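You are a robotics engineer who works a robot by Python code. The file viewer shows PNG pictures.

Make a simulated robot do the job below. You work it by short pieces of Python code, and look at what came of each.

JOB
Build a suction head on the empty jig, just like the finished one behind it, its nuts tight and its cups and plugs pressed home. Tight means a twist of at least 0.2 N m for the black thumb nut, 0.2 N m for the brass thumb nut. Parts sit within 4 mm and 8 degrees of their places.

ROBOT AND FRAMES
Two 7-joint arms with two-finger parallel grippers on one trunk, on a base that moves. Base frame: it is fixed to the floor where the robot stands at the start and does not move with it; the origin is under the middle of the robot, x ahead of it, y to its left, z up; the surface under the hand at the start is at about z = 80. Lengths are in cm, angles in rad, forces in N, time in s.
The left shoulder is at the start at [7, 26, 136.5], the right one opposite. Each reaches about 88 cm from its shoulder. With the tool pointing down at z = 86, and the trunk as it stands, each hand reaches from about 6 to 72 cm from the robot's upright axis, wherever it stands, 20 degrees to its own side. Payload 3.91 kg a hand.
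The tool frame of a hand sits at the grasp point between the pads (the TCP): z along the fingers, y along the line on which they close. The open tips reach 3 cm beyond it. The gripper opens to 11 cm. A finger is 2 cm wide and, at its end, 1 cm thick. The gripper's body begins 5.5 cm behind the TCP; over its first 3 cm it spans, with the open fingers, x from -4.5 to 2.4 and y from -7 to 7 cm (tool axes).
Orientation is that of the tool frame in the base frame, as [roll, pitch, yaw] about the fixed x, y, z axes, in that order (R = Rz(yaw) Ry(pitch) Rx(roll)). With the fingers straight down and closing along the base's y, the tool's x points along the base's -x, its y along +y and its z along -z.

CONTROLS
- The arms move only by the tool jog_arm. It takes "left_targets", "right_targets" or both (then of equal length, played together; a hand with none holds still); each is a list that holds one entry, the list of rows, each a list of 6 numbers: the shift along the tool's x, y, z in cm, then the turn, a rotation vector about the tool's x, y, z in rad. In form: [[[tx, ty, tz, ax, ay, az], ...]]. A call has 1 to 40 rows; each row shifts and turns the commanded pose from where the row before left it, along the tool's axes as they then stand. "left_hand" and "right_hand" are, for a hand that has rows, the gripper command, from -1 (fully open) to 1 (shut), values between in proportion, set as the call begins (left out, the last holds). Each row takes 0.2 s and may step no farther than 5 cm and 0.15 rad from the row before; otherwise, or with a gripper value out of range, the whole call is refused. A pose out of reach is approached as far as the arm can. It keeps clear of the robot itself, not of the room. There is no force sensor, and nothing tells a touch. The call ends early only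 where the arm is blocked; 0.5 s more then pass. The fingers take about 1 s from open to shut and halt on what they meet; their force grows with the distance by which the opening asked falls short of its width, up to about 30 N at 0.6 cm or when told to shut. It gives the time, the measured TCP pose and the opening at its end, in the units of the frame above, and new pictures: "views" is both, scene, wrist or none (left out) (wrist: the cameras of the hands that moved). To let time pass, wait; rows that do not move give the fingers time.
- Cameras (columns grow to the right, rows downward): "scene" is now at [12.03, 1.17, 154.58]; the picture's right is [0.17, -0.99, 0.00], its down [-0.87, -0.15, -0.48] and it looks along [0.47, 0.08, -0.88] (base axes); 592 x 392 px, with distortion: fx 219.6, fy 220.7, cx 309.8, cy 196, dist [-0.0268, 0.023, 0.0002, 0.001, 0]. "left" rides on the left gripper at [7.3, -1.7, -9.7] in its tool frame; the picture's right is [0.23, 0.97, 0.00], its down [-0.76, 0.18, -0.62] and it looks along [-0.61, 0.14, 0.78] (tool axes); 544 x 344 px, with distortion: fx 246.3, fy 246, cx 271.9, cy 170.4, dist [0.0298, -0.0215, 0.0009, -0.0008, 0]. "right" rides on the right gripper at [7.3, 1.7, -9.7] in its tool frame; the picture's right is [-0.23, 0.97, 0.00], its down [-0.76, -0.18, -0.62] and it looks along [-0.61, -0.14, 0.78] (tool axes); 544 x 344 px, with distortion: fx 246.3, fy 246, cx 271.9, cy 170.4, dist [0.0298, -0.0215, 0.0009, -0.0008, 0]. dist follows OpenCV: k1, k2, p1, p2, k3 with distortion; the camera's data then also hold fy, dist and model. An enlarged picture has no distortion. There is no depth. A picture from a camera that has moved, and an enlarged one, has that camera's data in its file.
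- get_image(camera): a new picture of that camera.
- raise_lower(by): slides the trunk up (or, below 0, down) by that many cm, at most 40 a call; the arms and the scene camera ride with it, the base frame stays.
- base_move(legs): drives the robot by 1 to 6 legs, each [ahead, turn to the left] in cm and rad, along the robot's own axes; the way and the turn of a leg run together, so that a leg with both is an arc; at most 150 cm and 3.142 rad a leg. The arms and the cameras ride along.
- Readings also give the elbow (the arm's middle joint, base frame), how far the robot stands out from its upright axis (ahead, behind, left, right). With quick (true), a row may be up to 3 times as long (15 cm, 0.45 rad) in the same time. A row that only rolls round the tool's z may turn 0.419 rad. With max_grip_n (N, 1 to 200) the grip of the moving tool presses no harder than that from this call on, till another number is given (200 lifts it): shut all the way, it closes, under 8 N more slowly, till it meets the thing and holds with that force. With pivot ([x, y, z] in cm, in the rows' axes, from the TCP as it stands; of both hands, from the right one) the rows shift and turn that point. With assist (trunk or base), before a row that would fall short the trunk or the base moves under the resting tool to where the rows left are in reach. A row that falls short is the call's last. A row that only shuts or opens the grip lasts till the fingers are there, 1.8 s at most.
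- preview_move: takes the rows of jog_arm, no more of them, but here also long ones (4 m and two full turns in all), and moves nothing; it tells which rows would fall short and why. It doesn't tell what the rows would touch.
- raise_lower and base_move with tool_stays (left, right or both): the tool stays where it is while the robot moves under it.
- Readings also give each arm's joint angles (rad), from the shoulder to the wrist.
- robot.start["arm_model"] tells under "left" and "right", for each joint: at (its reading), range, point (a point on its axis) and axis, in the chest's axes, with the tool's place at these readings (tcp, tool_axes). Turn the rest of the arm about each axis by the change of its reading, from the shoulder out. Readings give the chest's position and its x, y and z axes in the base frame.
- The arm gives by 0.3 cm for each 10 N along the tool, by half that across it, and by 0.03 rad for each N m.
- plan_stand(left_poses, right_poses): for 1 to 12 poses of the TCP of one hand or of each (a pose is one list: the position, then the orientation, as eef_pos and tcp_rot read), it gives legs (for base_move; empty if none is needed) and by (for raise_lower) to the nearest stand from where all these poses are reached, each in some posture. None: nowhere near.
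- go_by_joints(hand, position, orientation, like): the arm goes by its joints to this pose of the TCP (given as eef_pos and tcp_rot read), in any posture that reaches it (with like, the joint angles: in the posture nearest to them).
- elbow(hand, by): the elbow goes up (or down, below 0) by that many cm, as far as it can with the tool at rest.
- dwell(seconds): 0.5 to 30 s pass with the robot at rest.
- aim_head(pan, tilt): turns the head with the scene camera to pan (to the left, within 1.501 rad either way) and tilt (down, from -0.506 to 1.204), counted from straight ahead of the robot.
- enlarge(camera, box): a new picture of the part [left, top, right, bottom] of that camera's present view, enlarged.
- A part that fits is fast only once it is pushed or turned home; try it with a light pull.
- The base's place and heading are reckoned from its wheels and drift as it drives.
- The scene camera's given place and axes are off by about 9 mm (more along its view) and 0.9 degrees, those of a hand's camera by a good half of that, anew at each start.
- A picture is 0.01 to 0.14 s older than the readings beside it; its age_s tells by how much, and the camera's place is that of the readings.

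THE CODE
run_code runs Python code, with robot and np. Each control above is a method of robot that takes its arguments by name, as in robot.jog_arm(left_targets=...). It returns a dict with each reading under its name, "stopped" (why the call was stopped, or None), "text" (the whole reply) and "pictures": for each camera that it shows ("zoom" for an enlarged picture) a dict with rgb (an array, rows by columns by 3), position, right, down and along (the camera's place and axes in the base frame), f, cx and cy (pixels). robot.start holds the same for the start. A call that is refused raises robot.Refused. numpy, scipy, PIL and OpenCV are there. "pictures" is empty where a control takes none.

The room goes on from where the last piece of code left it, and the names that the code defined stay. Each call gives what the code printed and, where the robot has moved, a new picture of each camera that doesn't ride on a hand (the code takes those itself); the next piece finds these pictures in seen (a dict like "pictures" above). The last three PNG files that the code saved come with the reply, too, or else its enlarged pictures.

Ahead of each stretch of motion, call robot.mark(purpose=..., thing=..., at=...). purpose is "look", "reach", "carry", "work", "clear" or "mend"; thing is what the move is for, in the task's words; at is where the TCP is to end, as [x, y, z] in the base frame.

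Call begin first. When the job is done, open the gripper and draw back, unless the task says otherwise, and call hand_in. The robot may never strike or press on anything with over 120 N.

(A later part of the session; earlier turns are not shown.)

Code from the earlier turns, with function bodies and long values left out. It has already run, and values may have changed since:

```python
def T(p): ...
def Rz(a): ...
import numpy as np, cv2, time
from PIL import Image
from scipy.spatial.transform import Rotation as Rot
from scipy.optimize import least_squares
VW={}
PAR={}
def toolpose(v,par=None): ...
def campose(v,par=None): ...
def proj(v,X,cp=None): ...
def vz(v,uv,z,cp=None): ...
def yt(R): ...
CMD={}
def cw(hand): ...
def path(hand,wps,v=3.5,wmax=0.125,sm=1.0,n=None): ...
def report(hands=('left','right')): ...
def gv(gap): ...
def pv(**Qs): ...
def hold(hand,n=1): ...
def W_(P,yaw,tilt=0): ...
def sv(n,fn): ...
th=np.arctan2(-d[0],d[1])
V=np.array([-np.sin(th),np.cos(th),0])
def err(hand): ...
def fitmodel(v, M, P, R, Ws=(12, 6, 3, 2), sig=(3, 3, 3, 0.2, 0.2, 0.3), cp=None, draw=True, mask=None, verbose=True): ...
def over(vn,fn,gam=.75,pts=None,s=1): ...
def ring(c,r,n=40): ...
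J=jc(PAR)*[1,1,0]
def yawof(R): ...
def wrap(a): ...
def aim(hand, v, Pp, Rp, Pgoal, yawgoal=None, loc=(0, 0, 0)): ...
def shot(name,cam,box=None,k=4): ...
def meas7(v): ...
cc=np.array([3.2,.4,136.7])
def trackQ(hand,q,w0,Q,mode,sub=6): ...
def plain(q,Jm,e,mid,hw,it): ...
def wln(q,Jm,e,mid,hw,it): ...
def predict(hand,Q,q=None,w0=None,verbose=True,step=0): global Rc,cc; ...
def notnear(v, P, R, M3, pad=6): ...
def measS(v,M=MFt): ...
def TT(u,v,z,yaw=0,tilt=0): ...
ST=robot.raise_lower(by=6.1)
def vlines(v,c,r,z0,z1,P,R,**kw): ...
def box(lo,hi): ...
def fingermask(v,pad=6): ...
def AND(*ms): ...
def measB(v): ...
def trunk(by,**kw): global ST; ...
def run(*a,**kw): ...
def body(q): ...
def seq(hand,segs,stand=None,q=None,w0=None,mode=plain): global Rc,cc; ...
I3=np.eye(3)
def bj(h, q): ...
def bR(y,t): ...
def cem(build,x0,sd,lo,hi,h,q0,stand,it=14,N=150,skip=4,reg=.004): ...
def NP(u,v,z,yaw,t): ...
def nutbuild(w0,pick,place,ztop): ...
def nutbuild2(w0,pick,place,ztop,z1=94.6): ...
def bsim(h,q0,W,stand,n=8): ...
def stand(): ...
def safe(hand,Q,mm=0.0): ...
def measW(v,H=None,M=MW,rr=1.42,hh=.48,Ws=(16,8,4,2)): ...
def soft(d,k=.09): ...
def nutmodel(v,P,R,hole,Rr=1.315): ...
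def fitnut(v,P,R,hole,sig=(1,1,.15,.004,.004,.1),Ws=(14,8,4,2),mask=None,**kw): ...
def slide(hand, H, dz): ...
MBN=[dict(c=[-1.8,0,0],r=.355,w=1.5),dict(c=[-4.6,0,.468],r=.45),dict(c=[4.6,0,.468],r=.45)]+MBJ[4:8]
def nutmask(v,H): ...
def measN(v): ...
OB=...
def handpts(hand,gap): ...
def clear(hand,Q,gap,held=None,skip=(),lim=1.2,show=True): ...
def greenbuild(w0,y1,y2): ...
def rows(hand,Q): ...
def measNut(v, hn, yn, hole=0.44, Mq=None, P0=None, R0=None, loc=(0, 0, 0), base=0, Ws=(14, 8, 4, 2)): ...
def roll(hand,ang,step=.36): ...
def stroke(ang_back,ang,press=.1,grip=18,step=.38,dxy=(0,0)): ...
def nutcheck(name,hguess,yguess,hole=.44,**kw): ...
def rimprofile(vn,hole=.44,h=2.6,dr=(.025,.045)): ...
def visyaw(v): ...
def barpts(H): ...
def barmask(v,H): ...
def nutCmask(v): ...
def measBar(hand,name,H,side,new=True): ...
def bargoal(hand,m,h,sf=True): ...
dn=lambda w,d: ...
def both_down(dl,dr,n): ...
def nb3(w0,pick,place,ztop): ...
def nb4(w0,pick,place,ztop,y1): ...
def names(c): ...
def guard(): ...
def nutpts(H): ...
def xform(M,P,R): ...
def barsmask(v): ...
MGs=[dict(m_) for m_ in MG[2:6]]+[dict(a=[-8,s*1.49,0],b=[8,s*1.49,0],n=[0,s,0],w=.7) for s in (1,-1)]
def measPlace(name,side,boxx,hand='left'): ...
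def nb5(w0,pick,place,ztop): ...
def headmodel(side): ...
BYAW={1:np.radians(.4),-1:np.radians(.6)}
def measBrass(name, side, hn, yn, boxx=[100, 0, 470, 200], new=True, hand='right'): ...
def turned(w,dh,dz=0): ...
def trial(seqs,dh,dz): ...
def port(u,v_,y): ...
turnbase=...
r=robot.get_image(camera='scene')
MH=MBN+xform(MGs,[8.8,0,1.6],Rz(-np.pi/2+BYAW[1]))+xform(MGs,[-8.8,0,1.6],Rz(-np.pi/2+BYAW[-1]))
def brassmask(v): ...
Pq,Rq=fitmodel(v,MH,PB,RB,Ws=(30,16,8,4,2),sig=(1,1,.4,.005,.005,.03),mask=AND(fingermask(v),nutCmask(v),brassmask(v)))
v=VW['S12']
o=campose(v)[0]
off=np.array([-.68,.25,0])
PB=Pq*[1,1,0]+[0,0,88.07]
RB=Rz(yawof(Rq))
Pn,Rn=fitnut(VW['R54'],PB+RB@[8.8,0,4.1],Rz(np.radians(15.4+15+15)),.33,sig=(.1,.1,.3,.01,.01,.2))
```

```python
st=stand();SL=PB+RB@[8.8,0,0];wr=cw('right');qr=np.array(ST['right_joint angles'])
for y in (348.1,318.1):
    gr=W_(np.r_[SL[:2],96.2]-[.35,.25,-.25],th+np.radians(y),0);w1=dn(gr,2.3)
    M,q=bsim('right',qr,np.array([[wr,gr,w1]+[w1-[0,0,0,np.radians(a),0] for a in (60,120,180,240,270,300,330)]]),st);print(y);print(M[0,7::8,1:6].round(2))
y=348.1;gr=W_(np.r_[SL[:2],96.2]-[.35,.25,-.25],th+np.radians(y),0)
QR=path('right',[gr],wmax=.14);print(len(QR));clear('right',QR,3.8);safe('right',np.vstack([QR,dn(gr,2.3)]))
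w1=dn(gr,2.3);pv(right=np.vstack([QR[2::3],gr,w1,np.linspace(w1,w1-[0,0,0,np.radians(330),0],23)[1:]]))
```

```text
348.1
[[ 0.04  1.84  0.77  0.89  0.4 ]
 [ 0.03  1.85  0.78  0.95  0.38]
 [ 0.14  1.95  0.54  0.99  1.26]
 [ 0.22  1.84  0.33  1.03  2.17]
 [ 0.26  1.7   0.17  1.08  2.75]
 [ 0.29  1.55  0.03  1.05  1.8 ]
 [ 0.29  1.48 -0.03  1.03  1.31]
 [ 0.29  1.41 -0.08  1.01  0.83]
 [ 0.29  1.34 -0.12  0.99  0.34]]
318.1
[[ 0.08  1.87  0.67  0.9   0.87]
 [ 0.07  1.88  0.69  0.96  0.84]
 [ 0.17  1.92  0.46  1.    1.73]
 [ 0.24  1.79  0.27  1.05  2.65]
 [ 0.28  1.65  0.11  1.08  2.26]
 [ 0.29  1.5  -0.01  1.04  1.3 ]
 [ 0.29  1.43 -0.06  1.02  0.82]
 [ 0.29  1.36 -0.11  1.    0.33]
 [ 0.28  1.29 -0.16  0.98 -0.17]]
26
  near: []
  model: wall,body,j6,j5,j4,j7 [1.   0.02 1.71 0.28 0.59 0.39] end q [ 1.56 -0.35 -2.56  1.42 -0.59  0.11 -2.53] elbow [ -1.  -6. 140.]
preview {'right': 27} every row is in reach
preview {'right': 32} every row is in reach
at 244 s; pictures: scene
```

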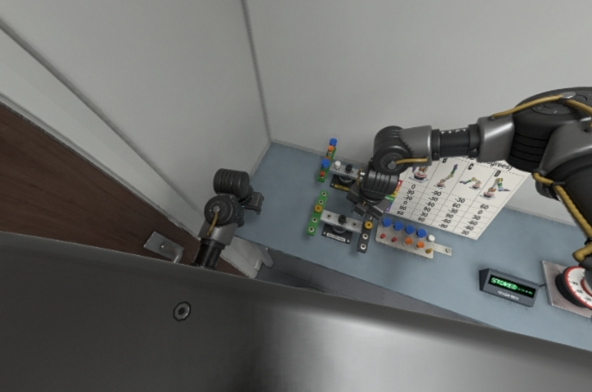

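```python
y=318.1;gr=W_(np.r_[SL[:2],96.2]-[.35,.25,-.25],th+np.radians(y),0);QR=path('right',[gr],wmax=.14)
if safe('right',QR):
    robot.mark(purpose='reach',thing='brass thumb nut',at=list(gr[:3]-[0,0,2.2]))
    run(right=QR)
    mb=measBrass('R55',1,2.5,np.radians(48.5));over('R55','o.png')
```

```text
model: wall,body,j6,j5,j4,j7 [1.   0.08 1.71 0.28 0.59 0.88] end q [ 1.58 -0.29 -2.44  1.46 -0.7   0.09 -2.05] elbow [ -0.  -7. 141.]
preview {'right': 22} every row is in reach
right P [43.37 20.83 96.03] T [ 0.06  8.87 96.03] err [ 0.38  0.24 -0.42] [-0.002 -0.003  0.006] gap 3.77 q [1.405, -0.157, -2.11, 1.384, -1.042, -0.072, -2.272] elbowT [  1. -11. 135.]
t 248.5 chest [3.15, 0.45, 142.52] stopped: None
bar [43.44 20.83 89.73] yaw 15.50 tilt [0. 0.] beam yaw 105.15 bar in beam [8.81 0.05 1.61] 
   nut rel [0.04 0.01 2.52] h on axis 2.575 yaw 18.9 in hand 15.0 | tool rel axis [-0.06 -0.    6.44] lag 0.0060 gap 3.77
at 249 s; pictures: scene, o.png
```

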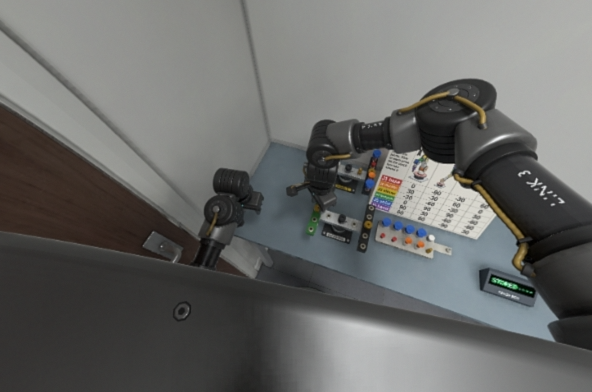

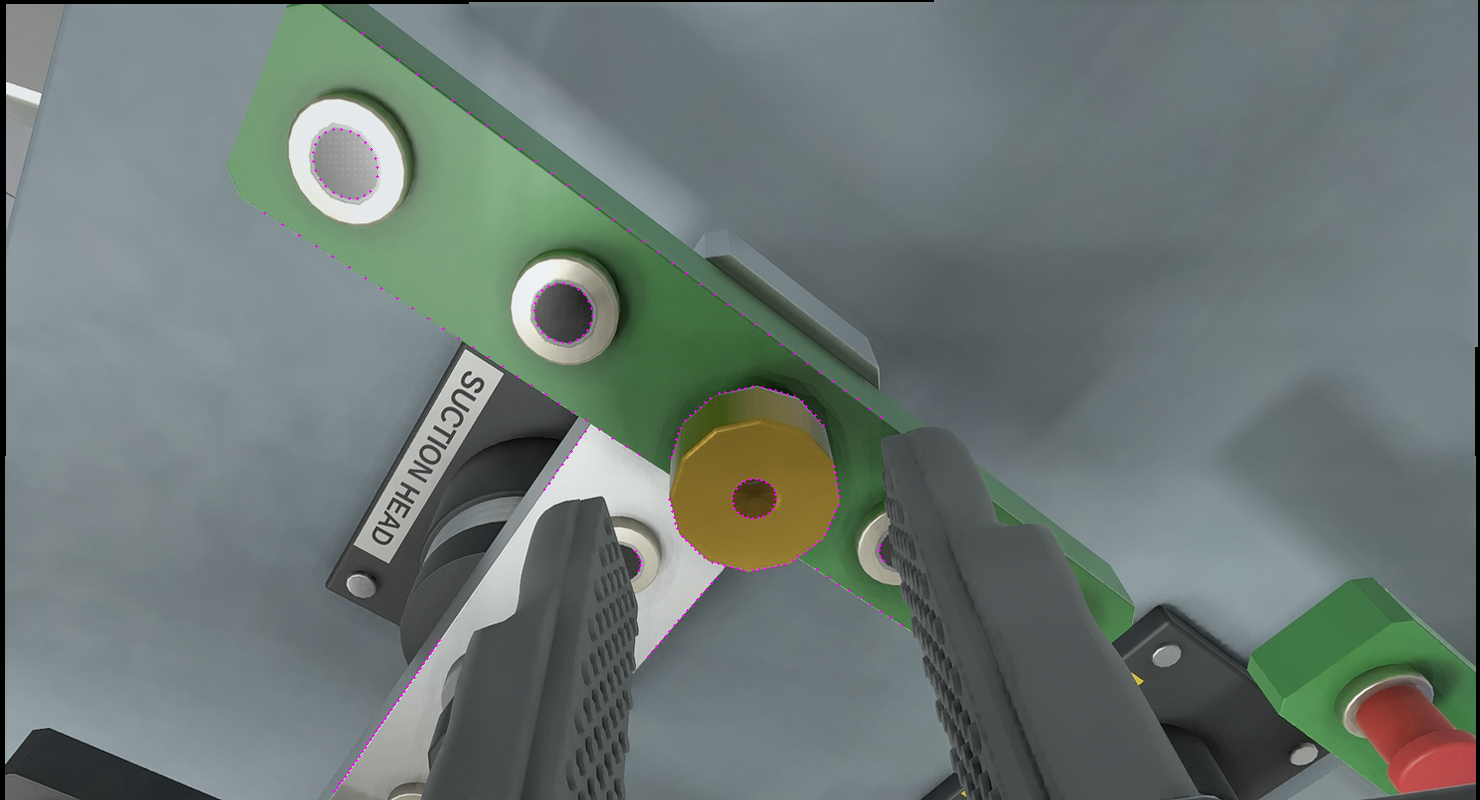

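```python
wr=cw('right');gr=wr.copy();gr[:3]+=soft(mb['A']+[0.02,0,2.5+1.85]-mb['Pt'],.05)
run(right=path('right',[gr],v=1.2),quiet=True)
mb=measBrass('R56',1,2.5,mb['yn'])
d=(mb['A']+[.03,0,0]-mb['Pt'])*[1,1,0]*.55;w=cw('right');w[:3]+=d if np.hypot(*d[:2])>.03 else 0
robot.mark(purpose='work',thing='brass thumb nut',at=list(w[:3]))
w2=dn(w,.09);keep=dict(CMD['right']);CMD['right']=dict(w=w2);Qr=roll('right',-np.radians(305),.38);CMD['right']=keep
pv(right=np.vstack([w,w2,Qr]))
run(right=np.array([w]*3),rg=1,max_grip_n=18,quiet=True)
run(right=np.vstack([w2,Qr]))
mb=measBrass('R57',1,2.42,mb['yn']-np.radians(5));over('R57','o.png')
```

```text
bar [43.41 20.64 89.73] yaw 15.39 tilt [0. 0.] beam yaw 105.10 bar in beam [8.8  0.04 1.6 ] 
   nut rel [0.03 0.01 2.54] h on axis 2.567 yaw 18.9 in hand 15.1 | tool rel axis [0.12 0.04 4.38] lag 0.0058 gap 3.77
preview {'right': 18} every row is in reach
right P [43.35 20.71 94.06] T [ 0.01  8.76 94.06] err [ 0.37  0.14 -0.21] [-0.003 -0.004  0.007] gap 2.42 q [1.127, -0.082, -1.682, 1.229, -1.347, -0.394, 2.772] elbowT [ -1. -14. 126.]
t 255.2 chest [3.18, 0.46, 142.59] stopped: None
bar [43.51 20.74 89.71] yaw 14.83 tilt [0. 0.] beam yaw 104.63 bar in beam [8.79 0.05 1.63] 
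   nut rel [0.02 0.02 2.45] h on axis 2.490 yaw 12.9 in hand 14.0 | tool rel axis [-0.1  -0.03  4.32] lag 0.0082 gap 2.42
at 255 s; pictures: scene, o.png
```

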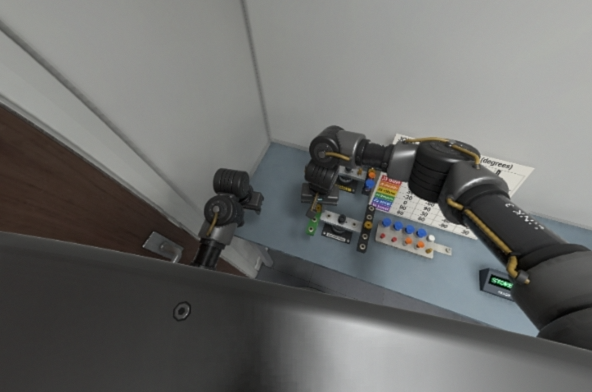

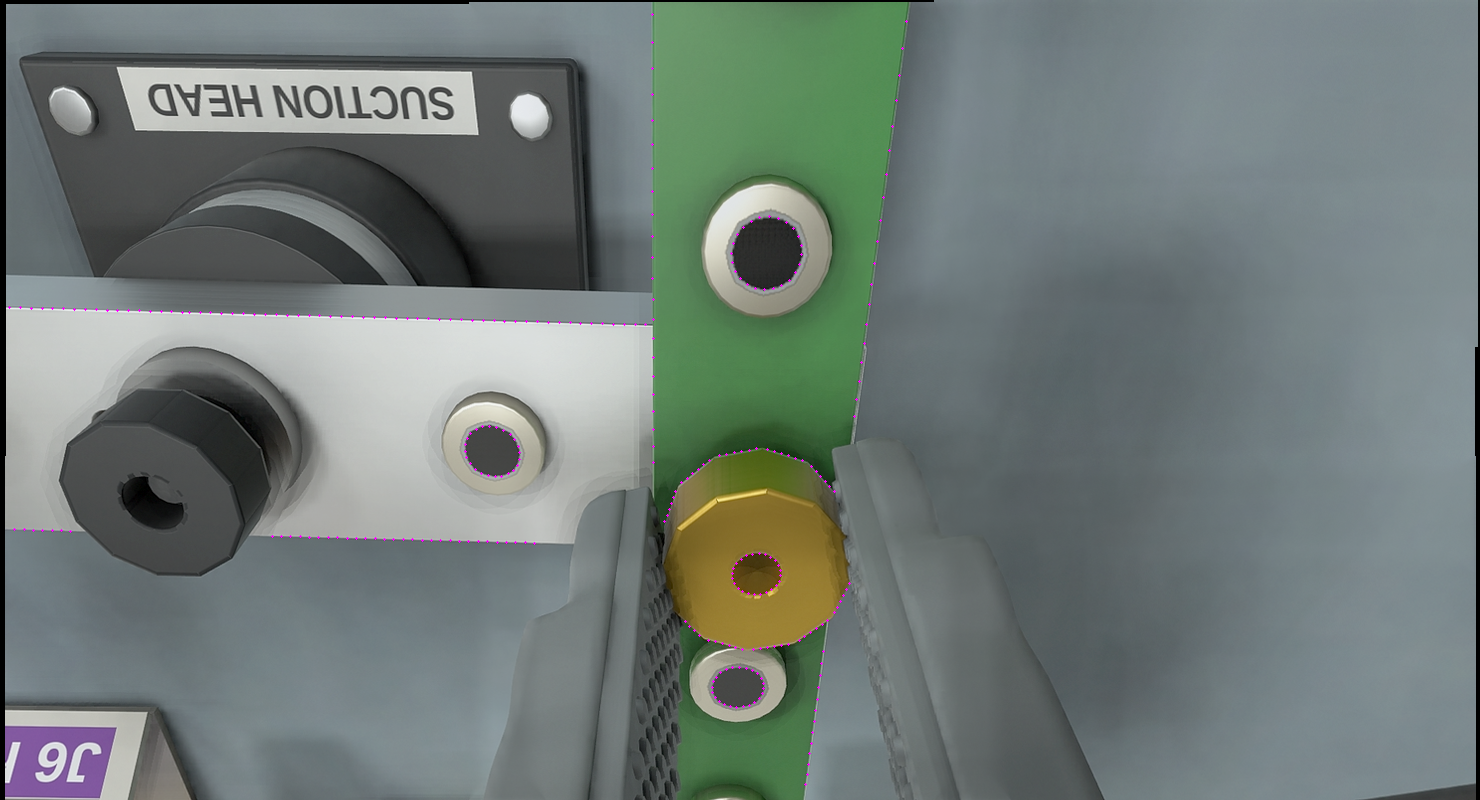

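```python
pv(right=roll('right',np.radians(330),.41));k=58
for i in range(3):
    ok=stroke(330,330,press=.09)
    mb=measBrass('R%d'%k,1,mb['Pn'][2]-mb['A'][2]-.09,mb['yn']);k+=1
    if not ok or mb['Pn'][2]-mb['A'][2]<2.16: break
over('R%d'%(k-1),'o.png')
```

```text
preview {'right': 16} every row is in reach
right P [43.4  20.87 93.88] T [ 0.1   8.9  93.88] err [ 0.42  0.3  -0.3 ] [ 0.001 -0.004  0.006] gap 2.35 q [1.129, -0.084, -1.705, 1.222, -1.325, -0.384, 2.77] elbowT [ -1. -14. 127.]
t 264.4 chest [3.15, 0.3, 142.88] stopped: None
bar [43.35 20.74 89.73] yaw 15.81 tilt [0. 0.] beam yaw 105.53 bar in beam [8.79 0.05 1.63] 
   nut rel [0.02 0.02 2.37] h on axis 2.408 yaw 19.8 in hand 21.0 | tool rel axis [0.09 0.06 4.19] lag 0.0054 gap 2.35
right P [43.53 20.78 93.81] T [ 0.21  8.78 93.81] err [ 0.55  0.21 -0.28] [ 0.002 -0.     0.01 ] gap 2.5 q [1.11, -0.08, -1.667, 1.21, -1.346, -0.41, 2.744] elbowT [ -1. -14. 126.]
t 273.4 chest [3.15, 0.51, 142.79] stopped: None
bar [43.38 20.68 89.71] yaw 15.69 tilt [-0.  0.] beam yaw 105.35 bar in beam [8.79 0.06 1.63] 
   nut rel [0.02 0.02 2.27] h on axis 2.310 yaw 21.0 in hand 21.9 | tool rel axis [0.12 0.07 4.06] lag 0.0100 gap 2.50
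right P [43.42 20.84 93.79] T [ 0.12  8.86 93.79] err [ 0.44  0.27 -0.21] [ 0.001 -0.004  0.014] gap 2.52 q [1.126, -0.084, -1.698, 1.22, -1.33, -0.389, 2.763] elbowT [ -1. -14. 126.]
t 282.4 chest [3.17, 0.46, 142.63] stopped: None
bar [43.34 20.78 89.82] yaw 15.97 tilt [-0.  0.] beam yaw 105.56 bar in beam [8.78 0.06 1.63] 
   nut rel [0.02 0.02 2.19] h on axis 2.227 yaw 19.4 in hand 20.1 | tool rel axis [0.07 0.05 3.95] lag 0.0138 gap 2.52
at 282 s; pictures: scene, o.png
```

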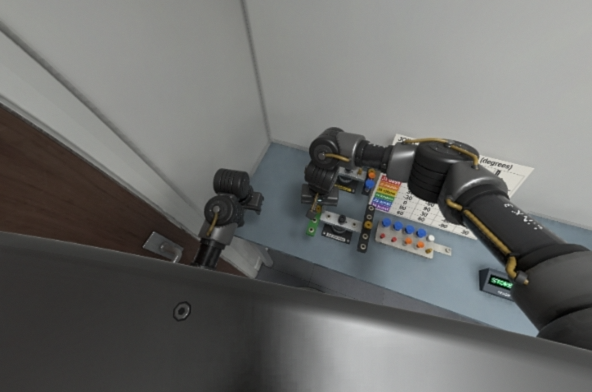

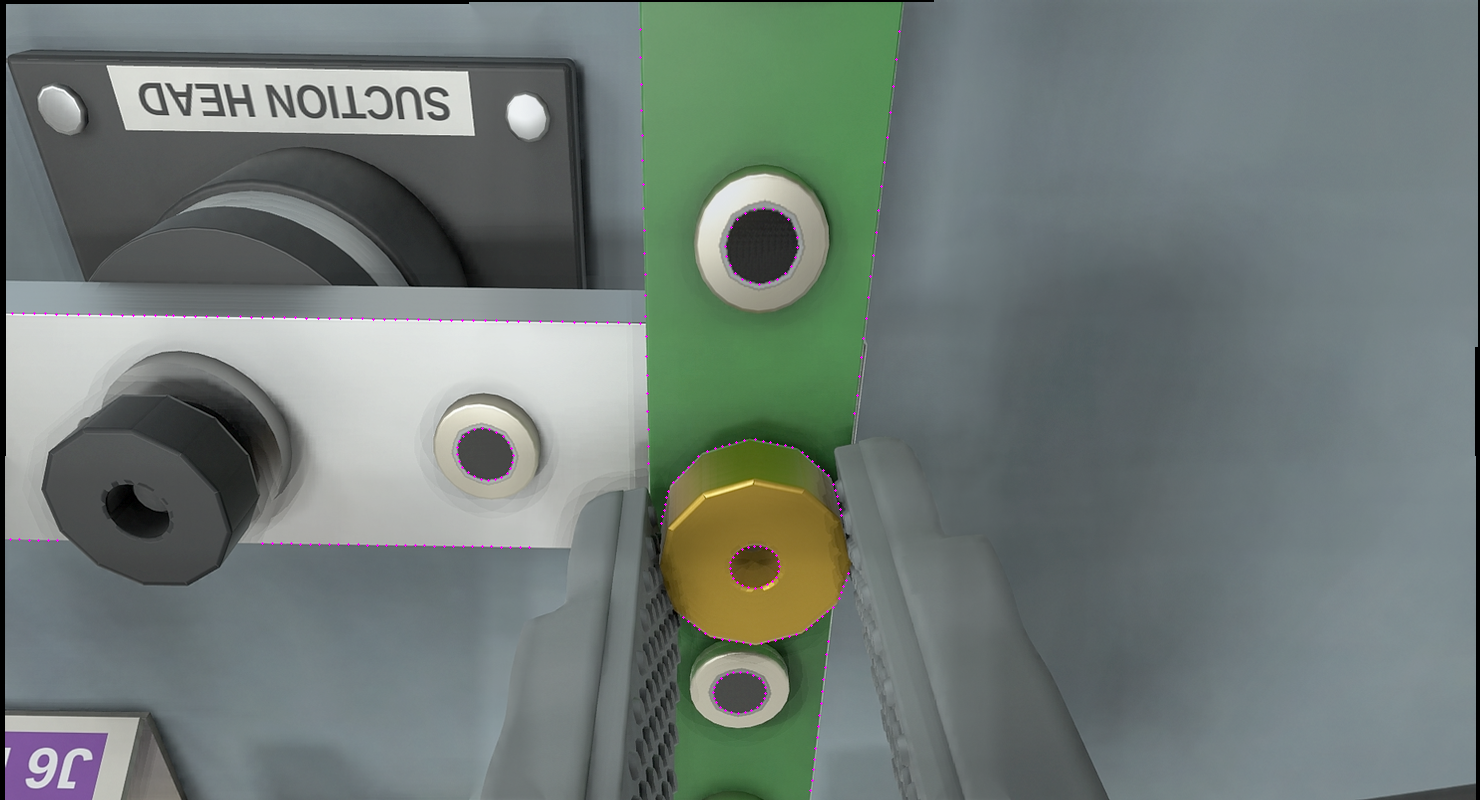

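```python
stroke(330+5.1,170,press=.05,grip=200);k=61
def vlag(v):
    try: return visyaw(v)
    except Exception as e: return np.nan
mb=measBrass('R%d'%k,1,2.14,mb['yn']+np.radians(10));print('   vis %.4f'%vlag(mb['v']));k+=1
for i in range(6):
    if mb['lag']>.019 or abs(np.degrees(mb['yn']-yt(mb['Rt'])[0])%30-15)>5: break
    run(right=roll('right',-np.radians(20),.18),quiet=True)
    mb=measBrass('R%d'%k,1,2.12,mb['yn']+np.radians(10));print('   vis %.4f'%vlag(mb['v']),'yaw',np.degrees(cw('right')[3]-th).round(1));k+=1
over('R%d'%(k-1),'o.png')
```

```text
right P [43.39 20.88 93.62] T [ 0.1   8.91 93.62] err [ 0.41  0.31 -0.33] [ 0.002 -0.002  0.014] gap 2.35 q [1.176, -0.096, -1.798, 1.232, -1.262, -0.309, -0.082] elbowT [ -1. -13. 128.]
t 289.8 chest [3.21, 0.36, 142.82] stopped: None
bar [43.34 20.77 89.65] yaw 14.76 tilt [-0.  0.] beam yaw 104.45 bar in beam [8.87 0.   1.62] 
   nut rel [-0.06  0.01  1.93] h on axis 2.026 yaw 5.4 in hand 21.0 | tool rel axis [0.07 0.03 4.02] lag 0.0138 gap 2.35
   vis 0.0135
at 290 s; pictures: scene, o.png
```

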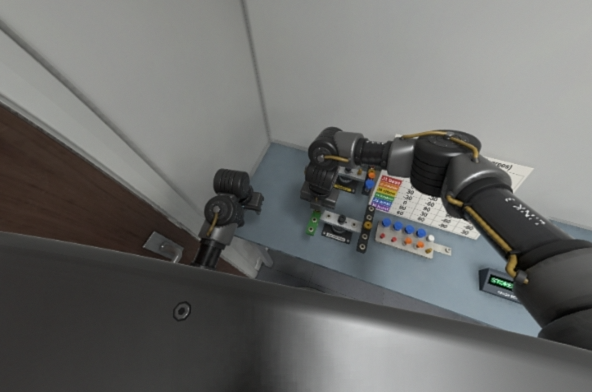

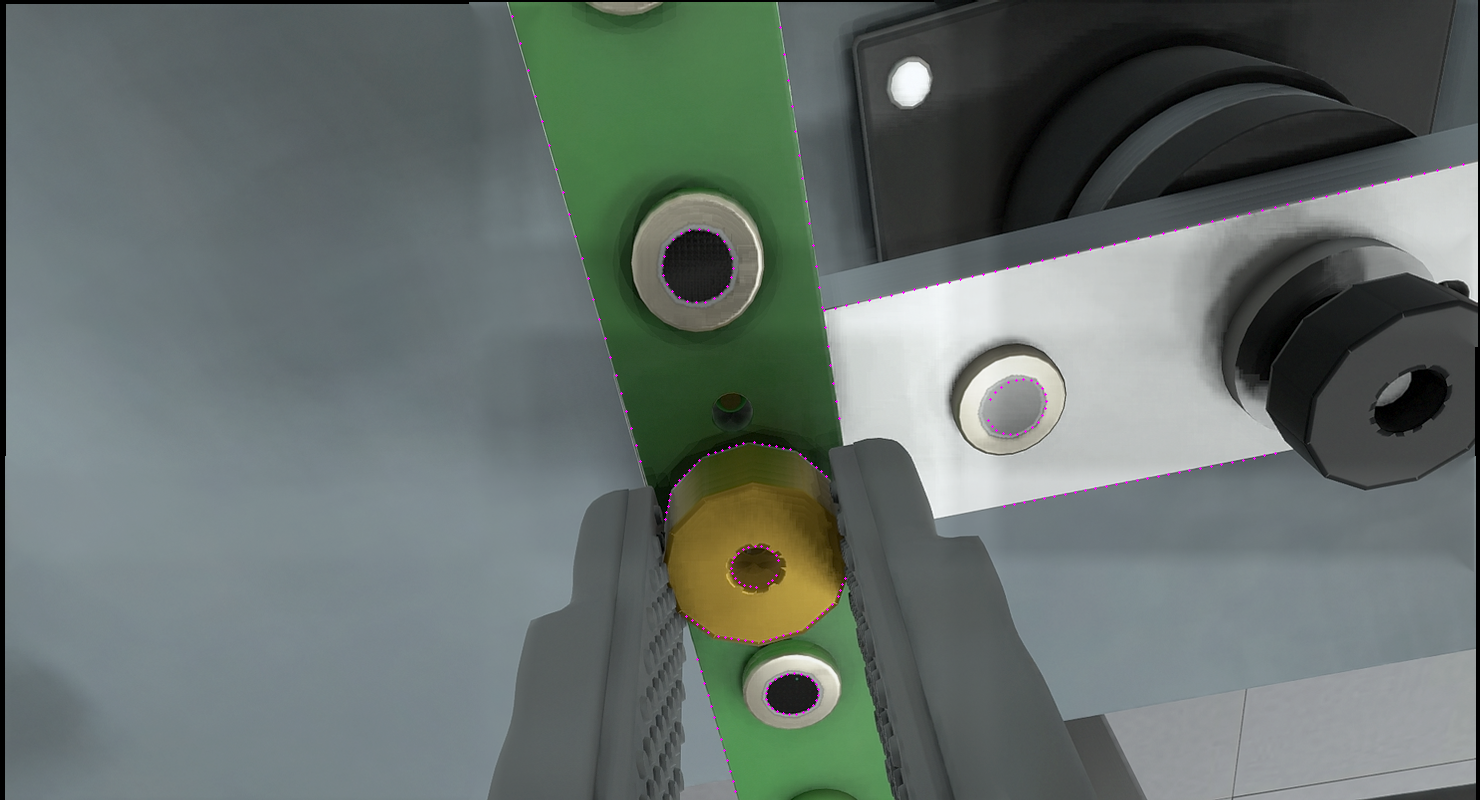

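```python
ih=np.degrees(mb['yn']-yt(mb['Rt'])[0])%30
for i in range(5):
    run(right=roll('right',-np.radians(20),.18),quiet=True)
    mb=measBrass('R%d'%k,1,2.12,mb['yn']+np.radians(10));vl=vlag(mb['v']);print('   vis %.4f'%vl,'yaw',np.degrees(cw('right')[3]-th).round(1));k+=1
    if mb['lag']>.023 or abs((np.degrees(mb['yn']-yt(mb['Rt'])[0])-ih+15)%30-15)>3: break
over('R%d'%(k-1),'o.png')
```

```text
bar [43.4  20.86 89.69] yaw 14.73 tilt [-0.  0.] beam yaw 104.66 bar in beam [ 8.86 -0.01  1.62] 
   nut rel [0.01 0.03 2.11] h on axis 2.102 yaw 15.8 in hand 21.4 | tool rel axis [0.05 0.01 4.01] lag 0.0134 gap 2.35
   vis 0.0128 yaw 158.2
bar [43.38 20.79 89.69] yaw 14.66 tilt [-0.  0.] beam yaw 104.69 bar in beam [ 8.86 -0.01  1.62] 
   nut rel [0.02 0.01 2.14] h on axis 2.120 yaw 26.8 in hand 22.0 | tool rel axis [ 0.03 -0.02  4.03] lag 0.0212 gap 2.35
   vis 0.0204 yaw 138.2
bar [43.41 20.83 89.71] yaw 14.56 tilt [0. 0.] beam yaw 104.68 bar in beam [ 8.79 -0.01  1.62] 
   nut rel [0.02 0.02 2.13] h on axis 2.134 yaw 7.6 in hand 22.8 | tool rel axis [0.   0.01 4.01] lag 0.0201 gap 2.35
   vis 0.0194 yaw 118.2
bar [43.57 20.82 89.73] yaw 14.20 tilt [0.  0.1] beam yaw 104.25 bar in beam [8.79 0.01 1.6 ] 
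   nut rel [0.02 0.03 2.1 ] h on axis 2.141 yaw 17.9 in hand 23.2 | tool rel axis [0.01 0.02 4.  ] lag 0.0189 gap 2.35
   vis 0.0135 yaw 98.2
bar [43.58 20.83 89.71] yaw 13.70 tilt [-0.1  0. ] beam yaw 103.71 bar in beam [8.79 0.01 1.6 ] 
   nut rel [0.02 0.02 2.12] h on axis 2.154 yaw 29.2 in hand 24.1 | tool rel axis [-0.01  0.03  4.  ] lag 0.0271 gap 2.35
   vis 0.0218 yaw 78.2
at 295 s; pictures: scene, o.png
```

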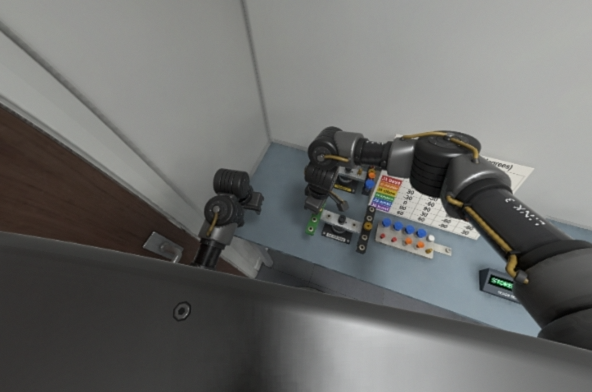

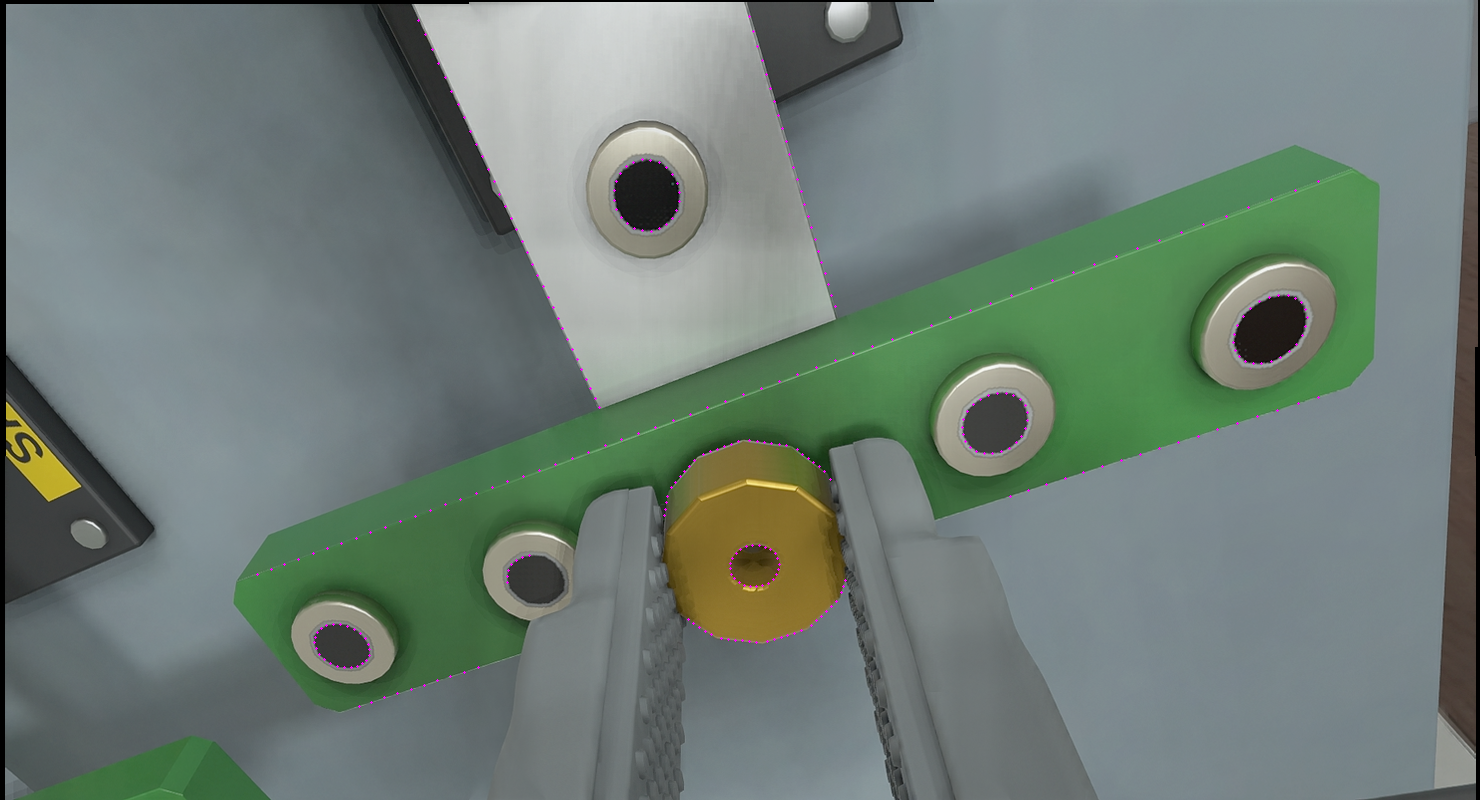

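```python
va=shot('R67','right',[0,0,544,230],k=3)
robot.mark(purpose='clear',thing='brass thumb nut',at=list(cw('right')[:3]))
run(right=hold('right'),rg=gv(3.8))
vb=shot('R68','right',[0,0,544,230],k=3)
mb2=measBrass('R69',1,2.12,mb['yn']);print('vis',vlag(va),vlag(vb))
sv('R67','o.png');sv('R68','o2.png')
```

```text
right P [43.38 20.88 93.72] T [ 0.09  8.91 93.72] err [ 0.4   0.31 -0.23] [-0.001 -0.008  0.014] gap 3.84 q [1.166, -0.093, -1.778, 1.236, -1.279, -0.333, 1.663] elbowT [ -0. -13. 127.]
t 295.3 chest [3.2, 0.49, 142.76] stopped: None
bar [43.19 20.85 89.67] yaw 13.79 tilt [0. 0.] beam yaw 103.93 bar in beam [8.83 0.4  1.58] 
   nut rel [ 0.14 -0.01  2.25] h on axis 2.242 yaw 25.3 in hand 20.9 | tool rel axis [ 0.18 -0.01  4.06] lag 0.0142 gap 3.84
vis 0.024219431876579378 0.013995979539568992
at 295 s; pictures: scene, o.png, o2.png
```

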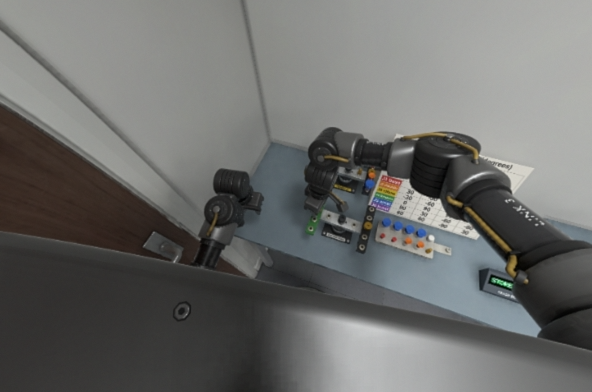

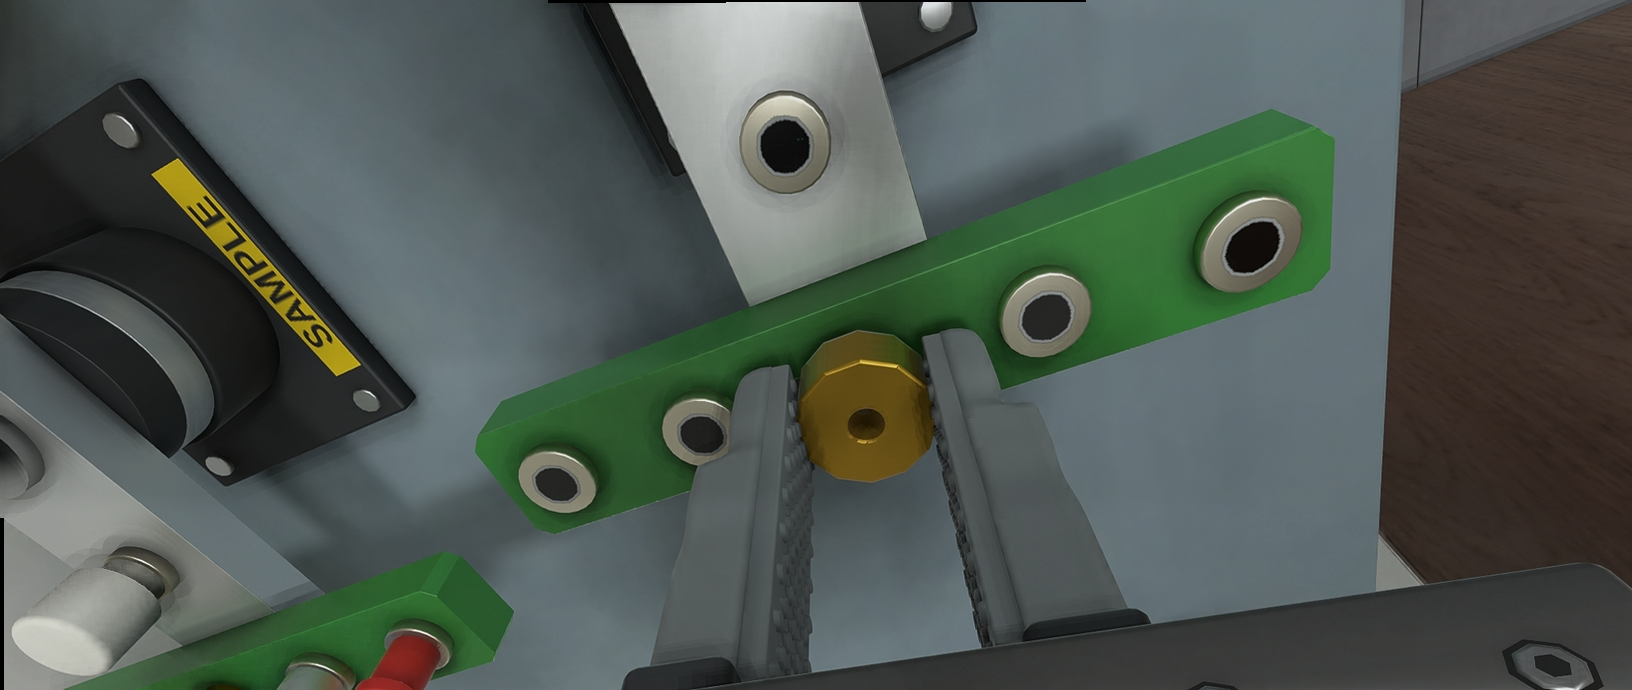

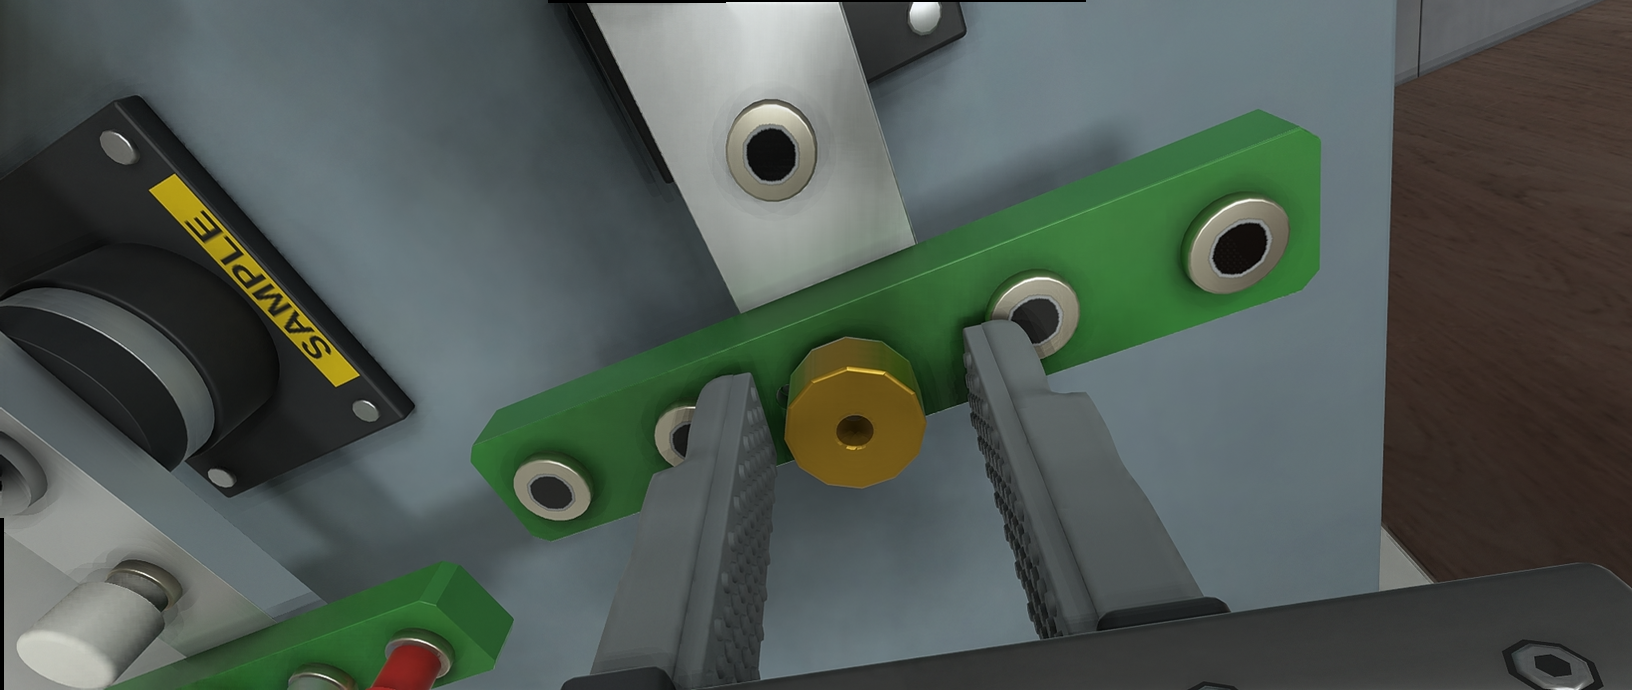

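```python
def spring(va,vb,pts):
    ga=cv2.cvtColor(va['rgb'],cv2.COLOR_RGB2GRAY);gb=cv2.cvtColor(vb['rgb'],cv2.COLOR_RGB2GRAY)
    p0=np.float32([p[:2] for p in pts]).reshape(-1,1,2);p1,s_,e_=cv2.calcOpticalFlowPyrLK(ga,gb,p0,None,winSize=(31,31),maxLevel=3);p1=p1[:,0]
    X=np.array([vz(va,p[:2],p[2]) for p in pts]);o,Rcm=campose(va)[:2];Pt,Rt=toolpose(va)
    def f(x):
        D=Rot.from_rotvec(x[3:]).as_matrix();Xn=(X-Pt-x[:3])@D+Pt;return (proj(va,Xn)-p1).ravel()
    r=least_squares(f,np.zeros(6),loss='soft_l1');print('tool moved',r.x[:3].round(3),'turned',r.x[3:].round(4),'rms',np.sqrt((r.fun**2).mean()).round(2));return r.x
x=spring(va,vb,[(120,130,80.7),(366,400,80.7),(218,466,80.7),(935,15,80.7),(180,160,80.6),(358,366,80.6),(300,300,80.6),(975,33,80.5),(412,398,80.5),(1420,84,0),(140,575,88.4),(415,635,90)])
PB=mb['Pq']*[1,1,0]+[0,0,88.07];RB=Rz(yawof(mb['Rq']));BYAW[1]=0
mb2=measBrass('R69',1,2.12,np.radians(29.2),new=False)
Pq,Rq=fitmodel(vb,MBN[2:3]+xform(MGs,[8.8,0,1.6],Rz(-np.pi/2)),PB,RB,Ws=(30,16,8,4,2),sig=(1,1,.4,.005,.005,.03),mask=AND(fingermask(vb),brassmask(vb)))
over('R69','o.png')
```

```text
tool moved [-0.102 -0.023  0.017] turned [-0.0025  0.0075 -0.0156] rms 0.62
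bar [43.57 20.89 89.76] yaw 13.77 tilt [-0.  0.] beam yaw 103.62 bar in beam [8.79 0.03 1.6 ] 
   nut rel [0.03 0.02 2.12] h on axis 2.160 yaw 29.5 in hand 25.1 | tool rel axis [-0.21 -0.05  3.97] lag 0.0142 gap 3.84
fit R68 P [45.687 12.347 88.167] rpy [  0.06   0.02 103.85] sd [0.015 0.013 0.043 0.004 0.003 0.002] 24:-0.0/0.4 24:0.2/0.4 9:-0.1/0.3 0:0.0/0.0 24:-0.0/0.3 20:0.3/0.3 60:0.1/0.3
at 295 s; pictures: o.png
```

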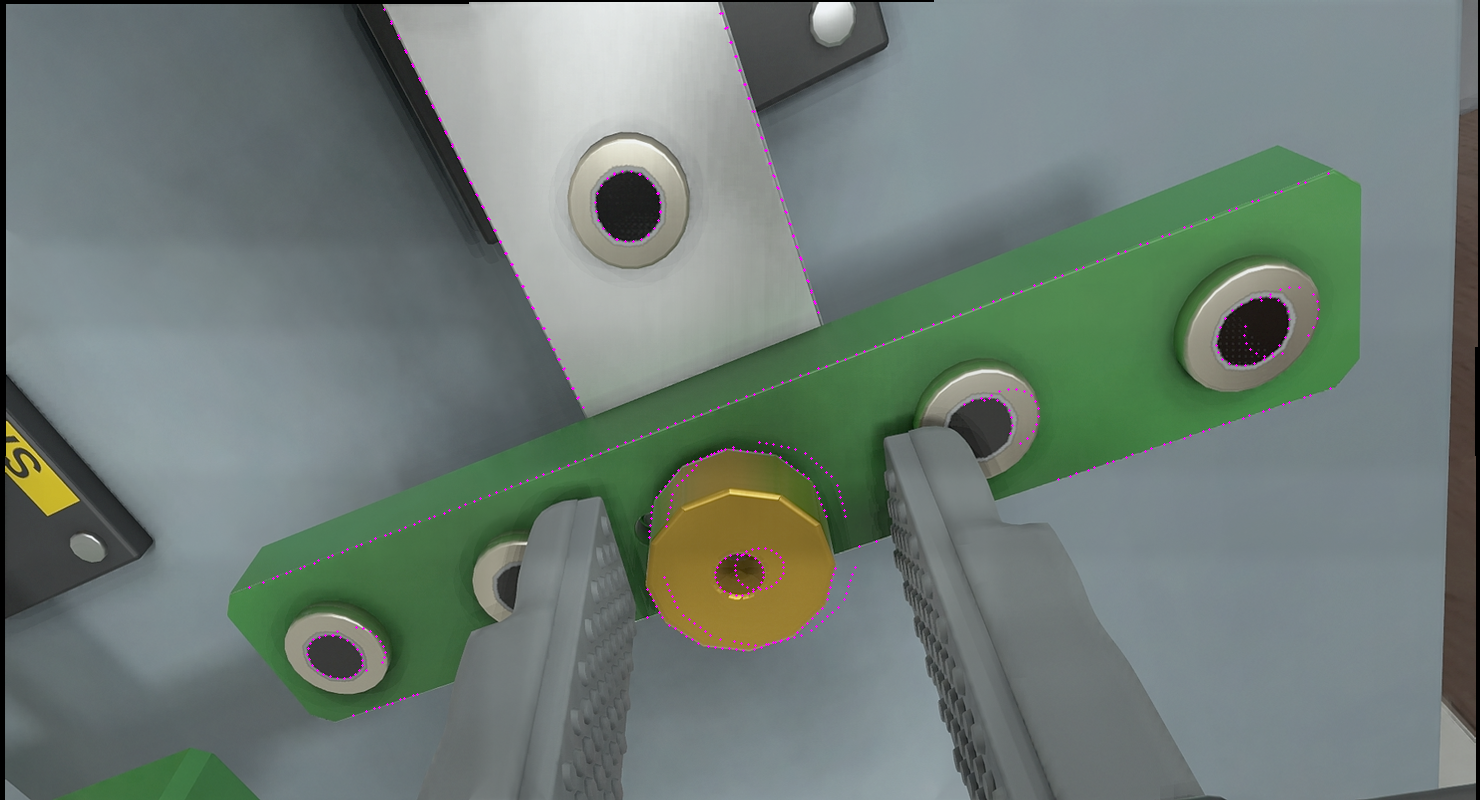

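```python
x=spring(VW['R52'],VW['R53'],[(1068,678,80.7),(1050,620,80.6),(1020,540,80.6),(1100,683,80.5),(605,92,81.5),(298,297,80),(310,557,80.5),(240,555,82),(130,620,84),(450,88,83.2),(1470,170,60)])
print([ (k_,VW[k_]['rgb'].shape,T(toolpose(VW[k_])[0]).round(0)) for k_ in VW if k_[0]=='R' and k_ in ('R0','R1','R2','R3','R29','R38','R39','R42','R45','R46')])
print({k_:T(PAR[k_]).round(2) for k_ in PAR if k_.startswith('p_') and len(PAR[k_])==3})
```

```text
tool moved [ 0.162 -1.535 -0.569] turned [ 0.1719 -0.0148 -0.0076] rms 13.14
[('R0', (1032, 1632, 3), array([  7., -32., 103.])), ('R1', (750, 1632, 3), array([  5., -47.,  94.])), ('R2', (600, 1456, 3), array([  5., -47.,  94.])), ('R3', (750, 1632, 3), array([  7., -48.,  84.])), ('R29', (920, 880, 3), array([ -8., -32.,  86.])), ('R38', (690, 1632, 3), array([ -3., -27.,  98.])), ('R39', (800, 1480, 3), array([ 0., -9., 96.])), ('R42', (800, 1480, 3), array([-0., -9., 94.])), ('R45', (800, 1480, 3), array([ 0., -9., 94.])), ('R46', (800, 1480, 3), array([ 0., -9., 94.]))]
{'p_sp_c': array([26.52, 21.71, 81.43]), 'p_sp_d': array([26.08, 19.98, 81.43]), 'p_g1': array([19.45, 34.51, 81.95]), 'p_g2': array([15.84, 34.51, 81.95]), 'p_g_c': array([12.24, 34.51, 81.57]), 'p_g_d': array([10.84, 34.51, 81.57]), 'p_b_pf': array([11.1 , 25.8 , 82.01]), 'p_sbolt': array([17.89, -1.58, 81.22]), 'p_sred': array([14.33, 11.77, 92.12]), 'p_sor': array([25.12, 11.79, 94.46]), 'p_f_h1': array([  8.82, -48.51,  81.12]), 'p_f_h2': array([  5.54, -48.8 ,  81.12]), 'p_wash': array([  5.07, -40.51,  81.84]), 'p_white': array([  6.35, -32.92,  83.82]), 'p_B4': array([  6.36, -28.71,  85.54]), 'p_B3': array([  6.35, -24.51,  85.55]), 'p_jb1': array([ 3.57,  4.58, 81.22]), 'p_jb2': array([ 3.56, -4.6 , 81.22]), 'p_jb3': array([-3.58, -4.6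 , 81.22]), 'p_jb4': array([-3.59,  4.59, 81.22]), 'p_f_rim': array([  7.1 , -47.7 ,  81.12]), 'p_sp_rim': array([26.52, 21.71, 81.43]), 'p_jtop': array([-0.02, -0.01, 84.03]), 'p_B1': array([  6.36, -16.1 ,  85.55]), 'p_B2': array([  6.37, -20.3 ,  85.55]), 'p_O1': array([  1.74, -24.46,  85.63]), 'p_O2': array([  1.74, -28.67,  85.63]), 'p_Rd1': array([  1.73, -16.1 ,  83.24]), 'p_Rd2': array([  1.74, -20.29,  83.24]), 'p_k1': array([ -7.74, -25.18,  81.81]), 'p_k2': array([ -7.73, -28.79,  81.81]), 'p_k_d': array([ -7.79, -30.92,  81.57]), 'p_k_c': array([ -7.78, -32.32,  81.57]), 'p_k3': array([ -7.69, -36.01,  81.81]), 'p_k4': array([ -7.67, -39.62,  81.81]), 'p_f_st': array([  7.1 , -47.69,  86.11]), 'p_f_dt': array([  6.05, -46.23,  83.83]), 'p_jp1': array([ 1.91, -0.02, 85.06]), 'p_jp2': array([-0.93,  1.63, 85.06]), 'p_b_c': array([ 6.5 , 25.81, 81.54]), 'p_b_d': array([ 4.7 , 25.81, 81.54]), 'p_b_pn': array([ 1.9 , 25.82, 82.01]), 'p_g3': array([ 8.64, 34.51, 81.95]), 'p_g4': array([ 5.04, 34.5 , 81.95]), 'p_n1': array([-0.3 , 32.92, 82.  ]), 'p_n2': array([-9.34, 30.52, 82.  ]), 'p_nb': array([-9.02, 23.54, 82.  ]), 'p_b_st': array([15.3 , 25.79, 84.55]), 'p_b_pt': array([15.29, 24.37, 82.74]), 'p_b_st2': array([-2.28, 25.8 , 84.55]), 'p_F_c': array([ 0.08,  0.03, 85.14]), 'p_F_h': array([-0.88,  1.67, 85.14]), 'p_F_d': array([ 0.04, -1.78, 87.9 ]), 'p_s_nut': array([21.83,  3.02, 90.5 ]), 'p_s_dh': array([21.67,  1.2 , 88.  ])}
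at 295 s; pictures: none, as the robot has not moved
```

```python
x=spring(VW['R52'],VW['R53'],[(605,92,81.3),(298,297,80),(310,557,80.5),(240,555,82),(130,620,84),(60,520,86),(450,88,83.2),(1100,683,81)])
PB=Pq*[1,1,0]+[0,0,88.07];RB=Rz(yawof(Rq))
MH=MBN+xform(MGs,[8.8,0,1.6],Rz(-np.pi/2+BYAW[1]))+xform(MGs,[-8.8,0,1.6],Rz(-np.pi/2+BYAW[-1]))
OB['nutL']=('c',0,8.8,1.32,91.8);OB.pop('tray');OB['tray']=('b',-.5,8.6,-35.3,-13.6,81.3)
TR={k_:PAR['p_'+k_].copy() for k_ in ('white','B1','B2','B3','B4','O1','O2','Rd1','Rd2')};TR['nip']=TR['O2']+(TR['O2']-TR['O1']);TR['nip'][2]=84
RAD_={'white':1.08,'B':1.55,'O':1.14,'Rd':.78,'nip':.75}
kind=lambda k_: k_.rstrip('1234')
for k_,p in TR.items(): OB['t'+k_]=('c',*T(p)[:2],RAD_[kind(k_)],p[2])
wr=cw('right');EOFF=np.array([.42,.22,-.25]);YOFF=.012
gr=W_(np.r_[TR['white'][:2],89.3]-EOFF,th+np.radians(120),0)
QR=path('right',[wr+[0,0,3.2,0,0],TT(2,-10,97,98),TT(5.6,-29,94,118),gr]);QR=np.vstack([wr+[0,0,1.6,0,0],QR[1:]]) if QR[0,2]-wr[2]<.8 else QR
print(np.c_[np.array([T(q[:3]) for q in QR]),np.degrees(QR[:,3]-th)].round(1));clear('right',QR,3.8,lim=2);print(safe('right',QR))
```

```text
tool moved [0.537 0.088 0.633] turned [ 0.016   0.0354 -0.0158] rms 6.06
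[[ -0.4   8.7  95.6  78.2]
 [ -0.3   8.1  96.7  78.8]
 [  0.1   5.2  97.1  81.9]
 [  0.5   1.8  97.1  85.5]
 [  0.9  -1.6  97.1  89.1]
 [  1.4  -5.   97.   92.7]
 [  1.8  -8.3  97.   96.3]
 [  2.3 -11.7  96.7  99.8]
 [  3.  -15.   96.2 103.3]
 [  3.6 -18.3  95.7 106.8]
 [  4.2 -21.6  95.2 110.3]
 [  4.8 -25.   94.6 113.8]
 [  5.4 -28.2  94.  117.1]
 [  5.7 -30.8  92.  118.9]
 [  5.9 -32.7  89.9 119.8]
 [  5.9 -33.   89.6 120. ]]
  near: [('green', 1.39, 'row 0', 'hand'), ('nutL', 0.23, 'row 0', 'hand'), ('tB4', 1.39, 'row 15', 'hand')]
  model: wall,body,j6,j5,j4,j7 [1.   0.28 1.6  0.03 0.6  1.18] end q [ 1.16  0.84 -1.92  1.52 -0.9  -0.24  0.26] elbow [ -5. -47. 131.]
preview {'right': 16} every row is in reach
True
at 295 s; pictures: scene
```

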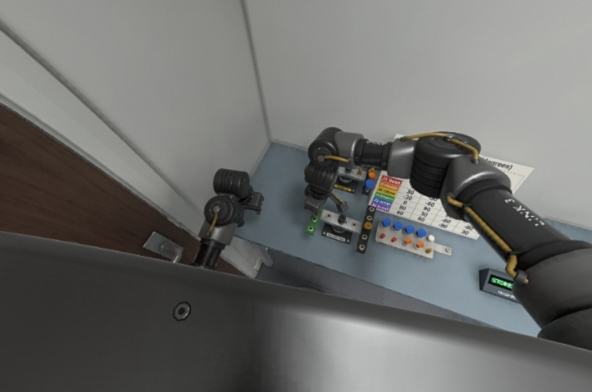

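```python
robot.mark(purpose='reach',thing='white silencer',at=list(TR['white']+[0,0,1.5]))
run(right=QR)
v=shot('R70','right',[100,20,460,230],k=4)
over('R70','o.png',pts=proj(v,np.vstack([ring(TR[k_],RAD_[kind(k_)],30) for k_ in TR])))
ga=cv2.cvtColor(VW['R52']['rgb'],cv2.COLOR_RGB2GRAY);gb=cv2.cvtColor(VW['R53']['rgb'],cv2.COLOR_RGB2GRAY)
Image.fromarray(np.dstack([ga,gb,gb])).save('o2.png')
```

```text
right P [ 61.01 -17.61  89.26] T [  6.86 -32.88  89.26] err [ 0.9   0.4  -0.29] [ 0.001 -0.003  0.009] gap 3.84 q [1.246, 0.808, -2.082, 1.503, -0.806, -0.176, 0.297] elbowT [ -4. -46. 132.]
t 299.0 chest [3.09, 0.46, 142.59] stopped: None
at 299 s; pictures: scene, o.png, o2.png
```

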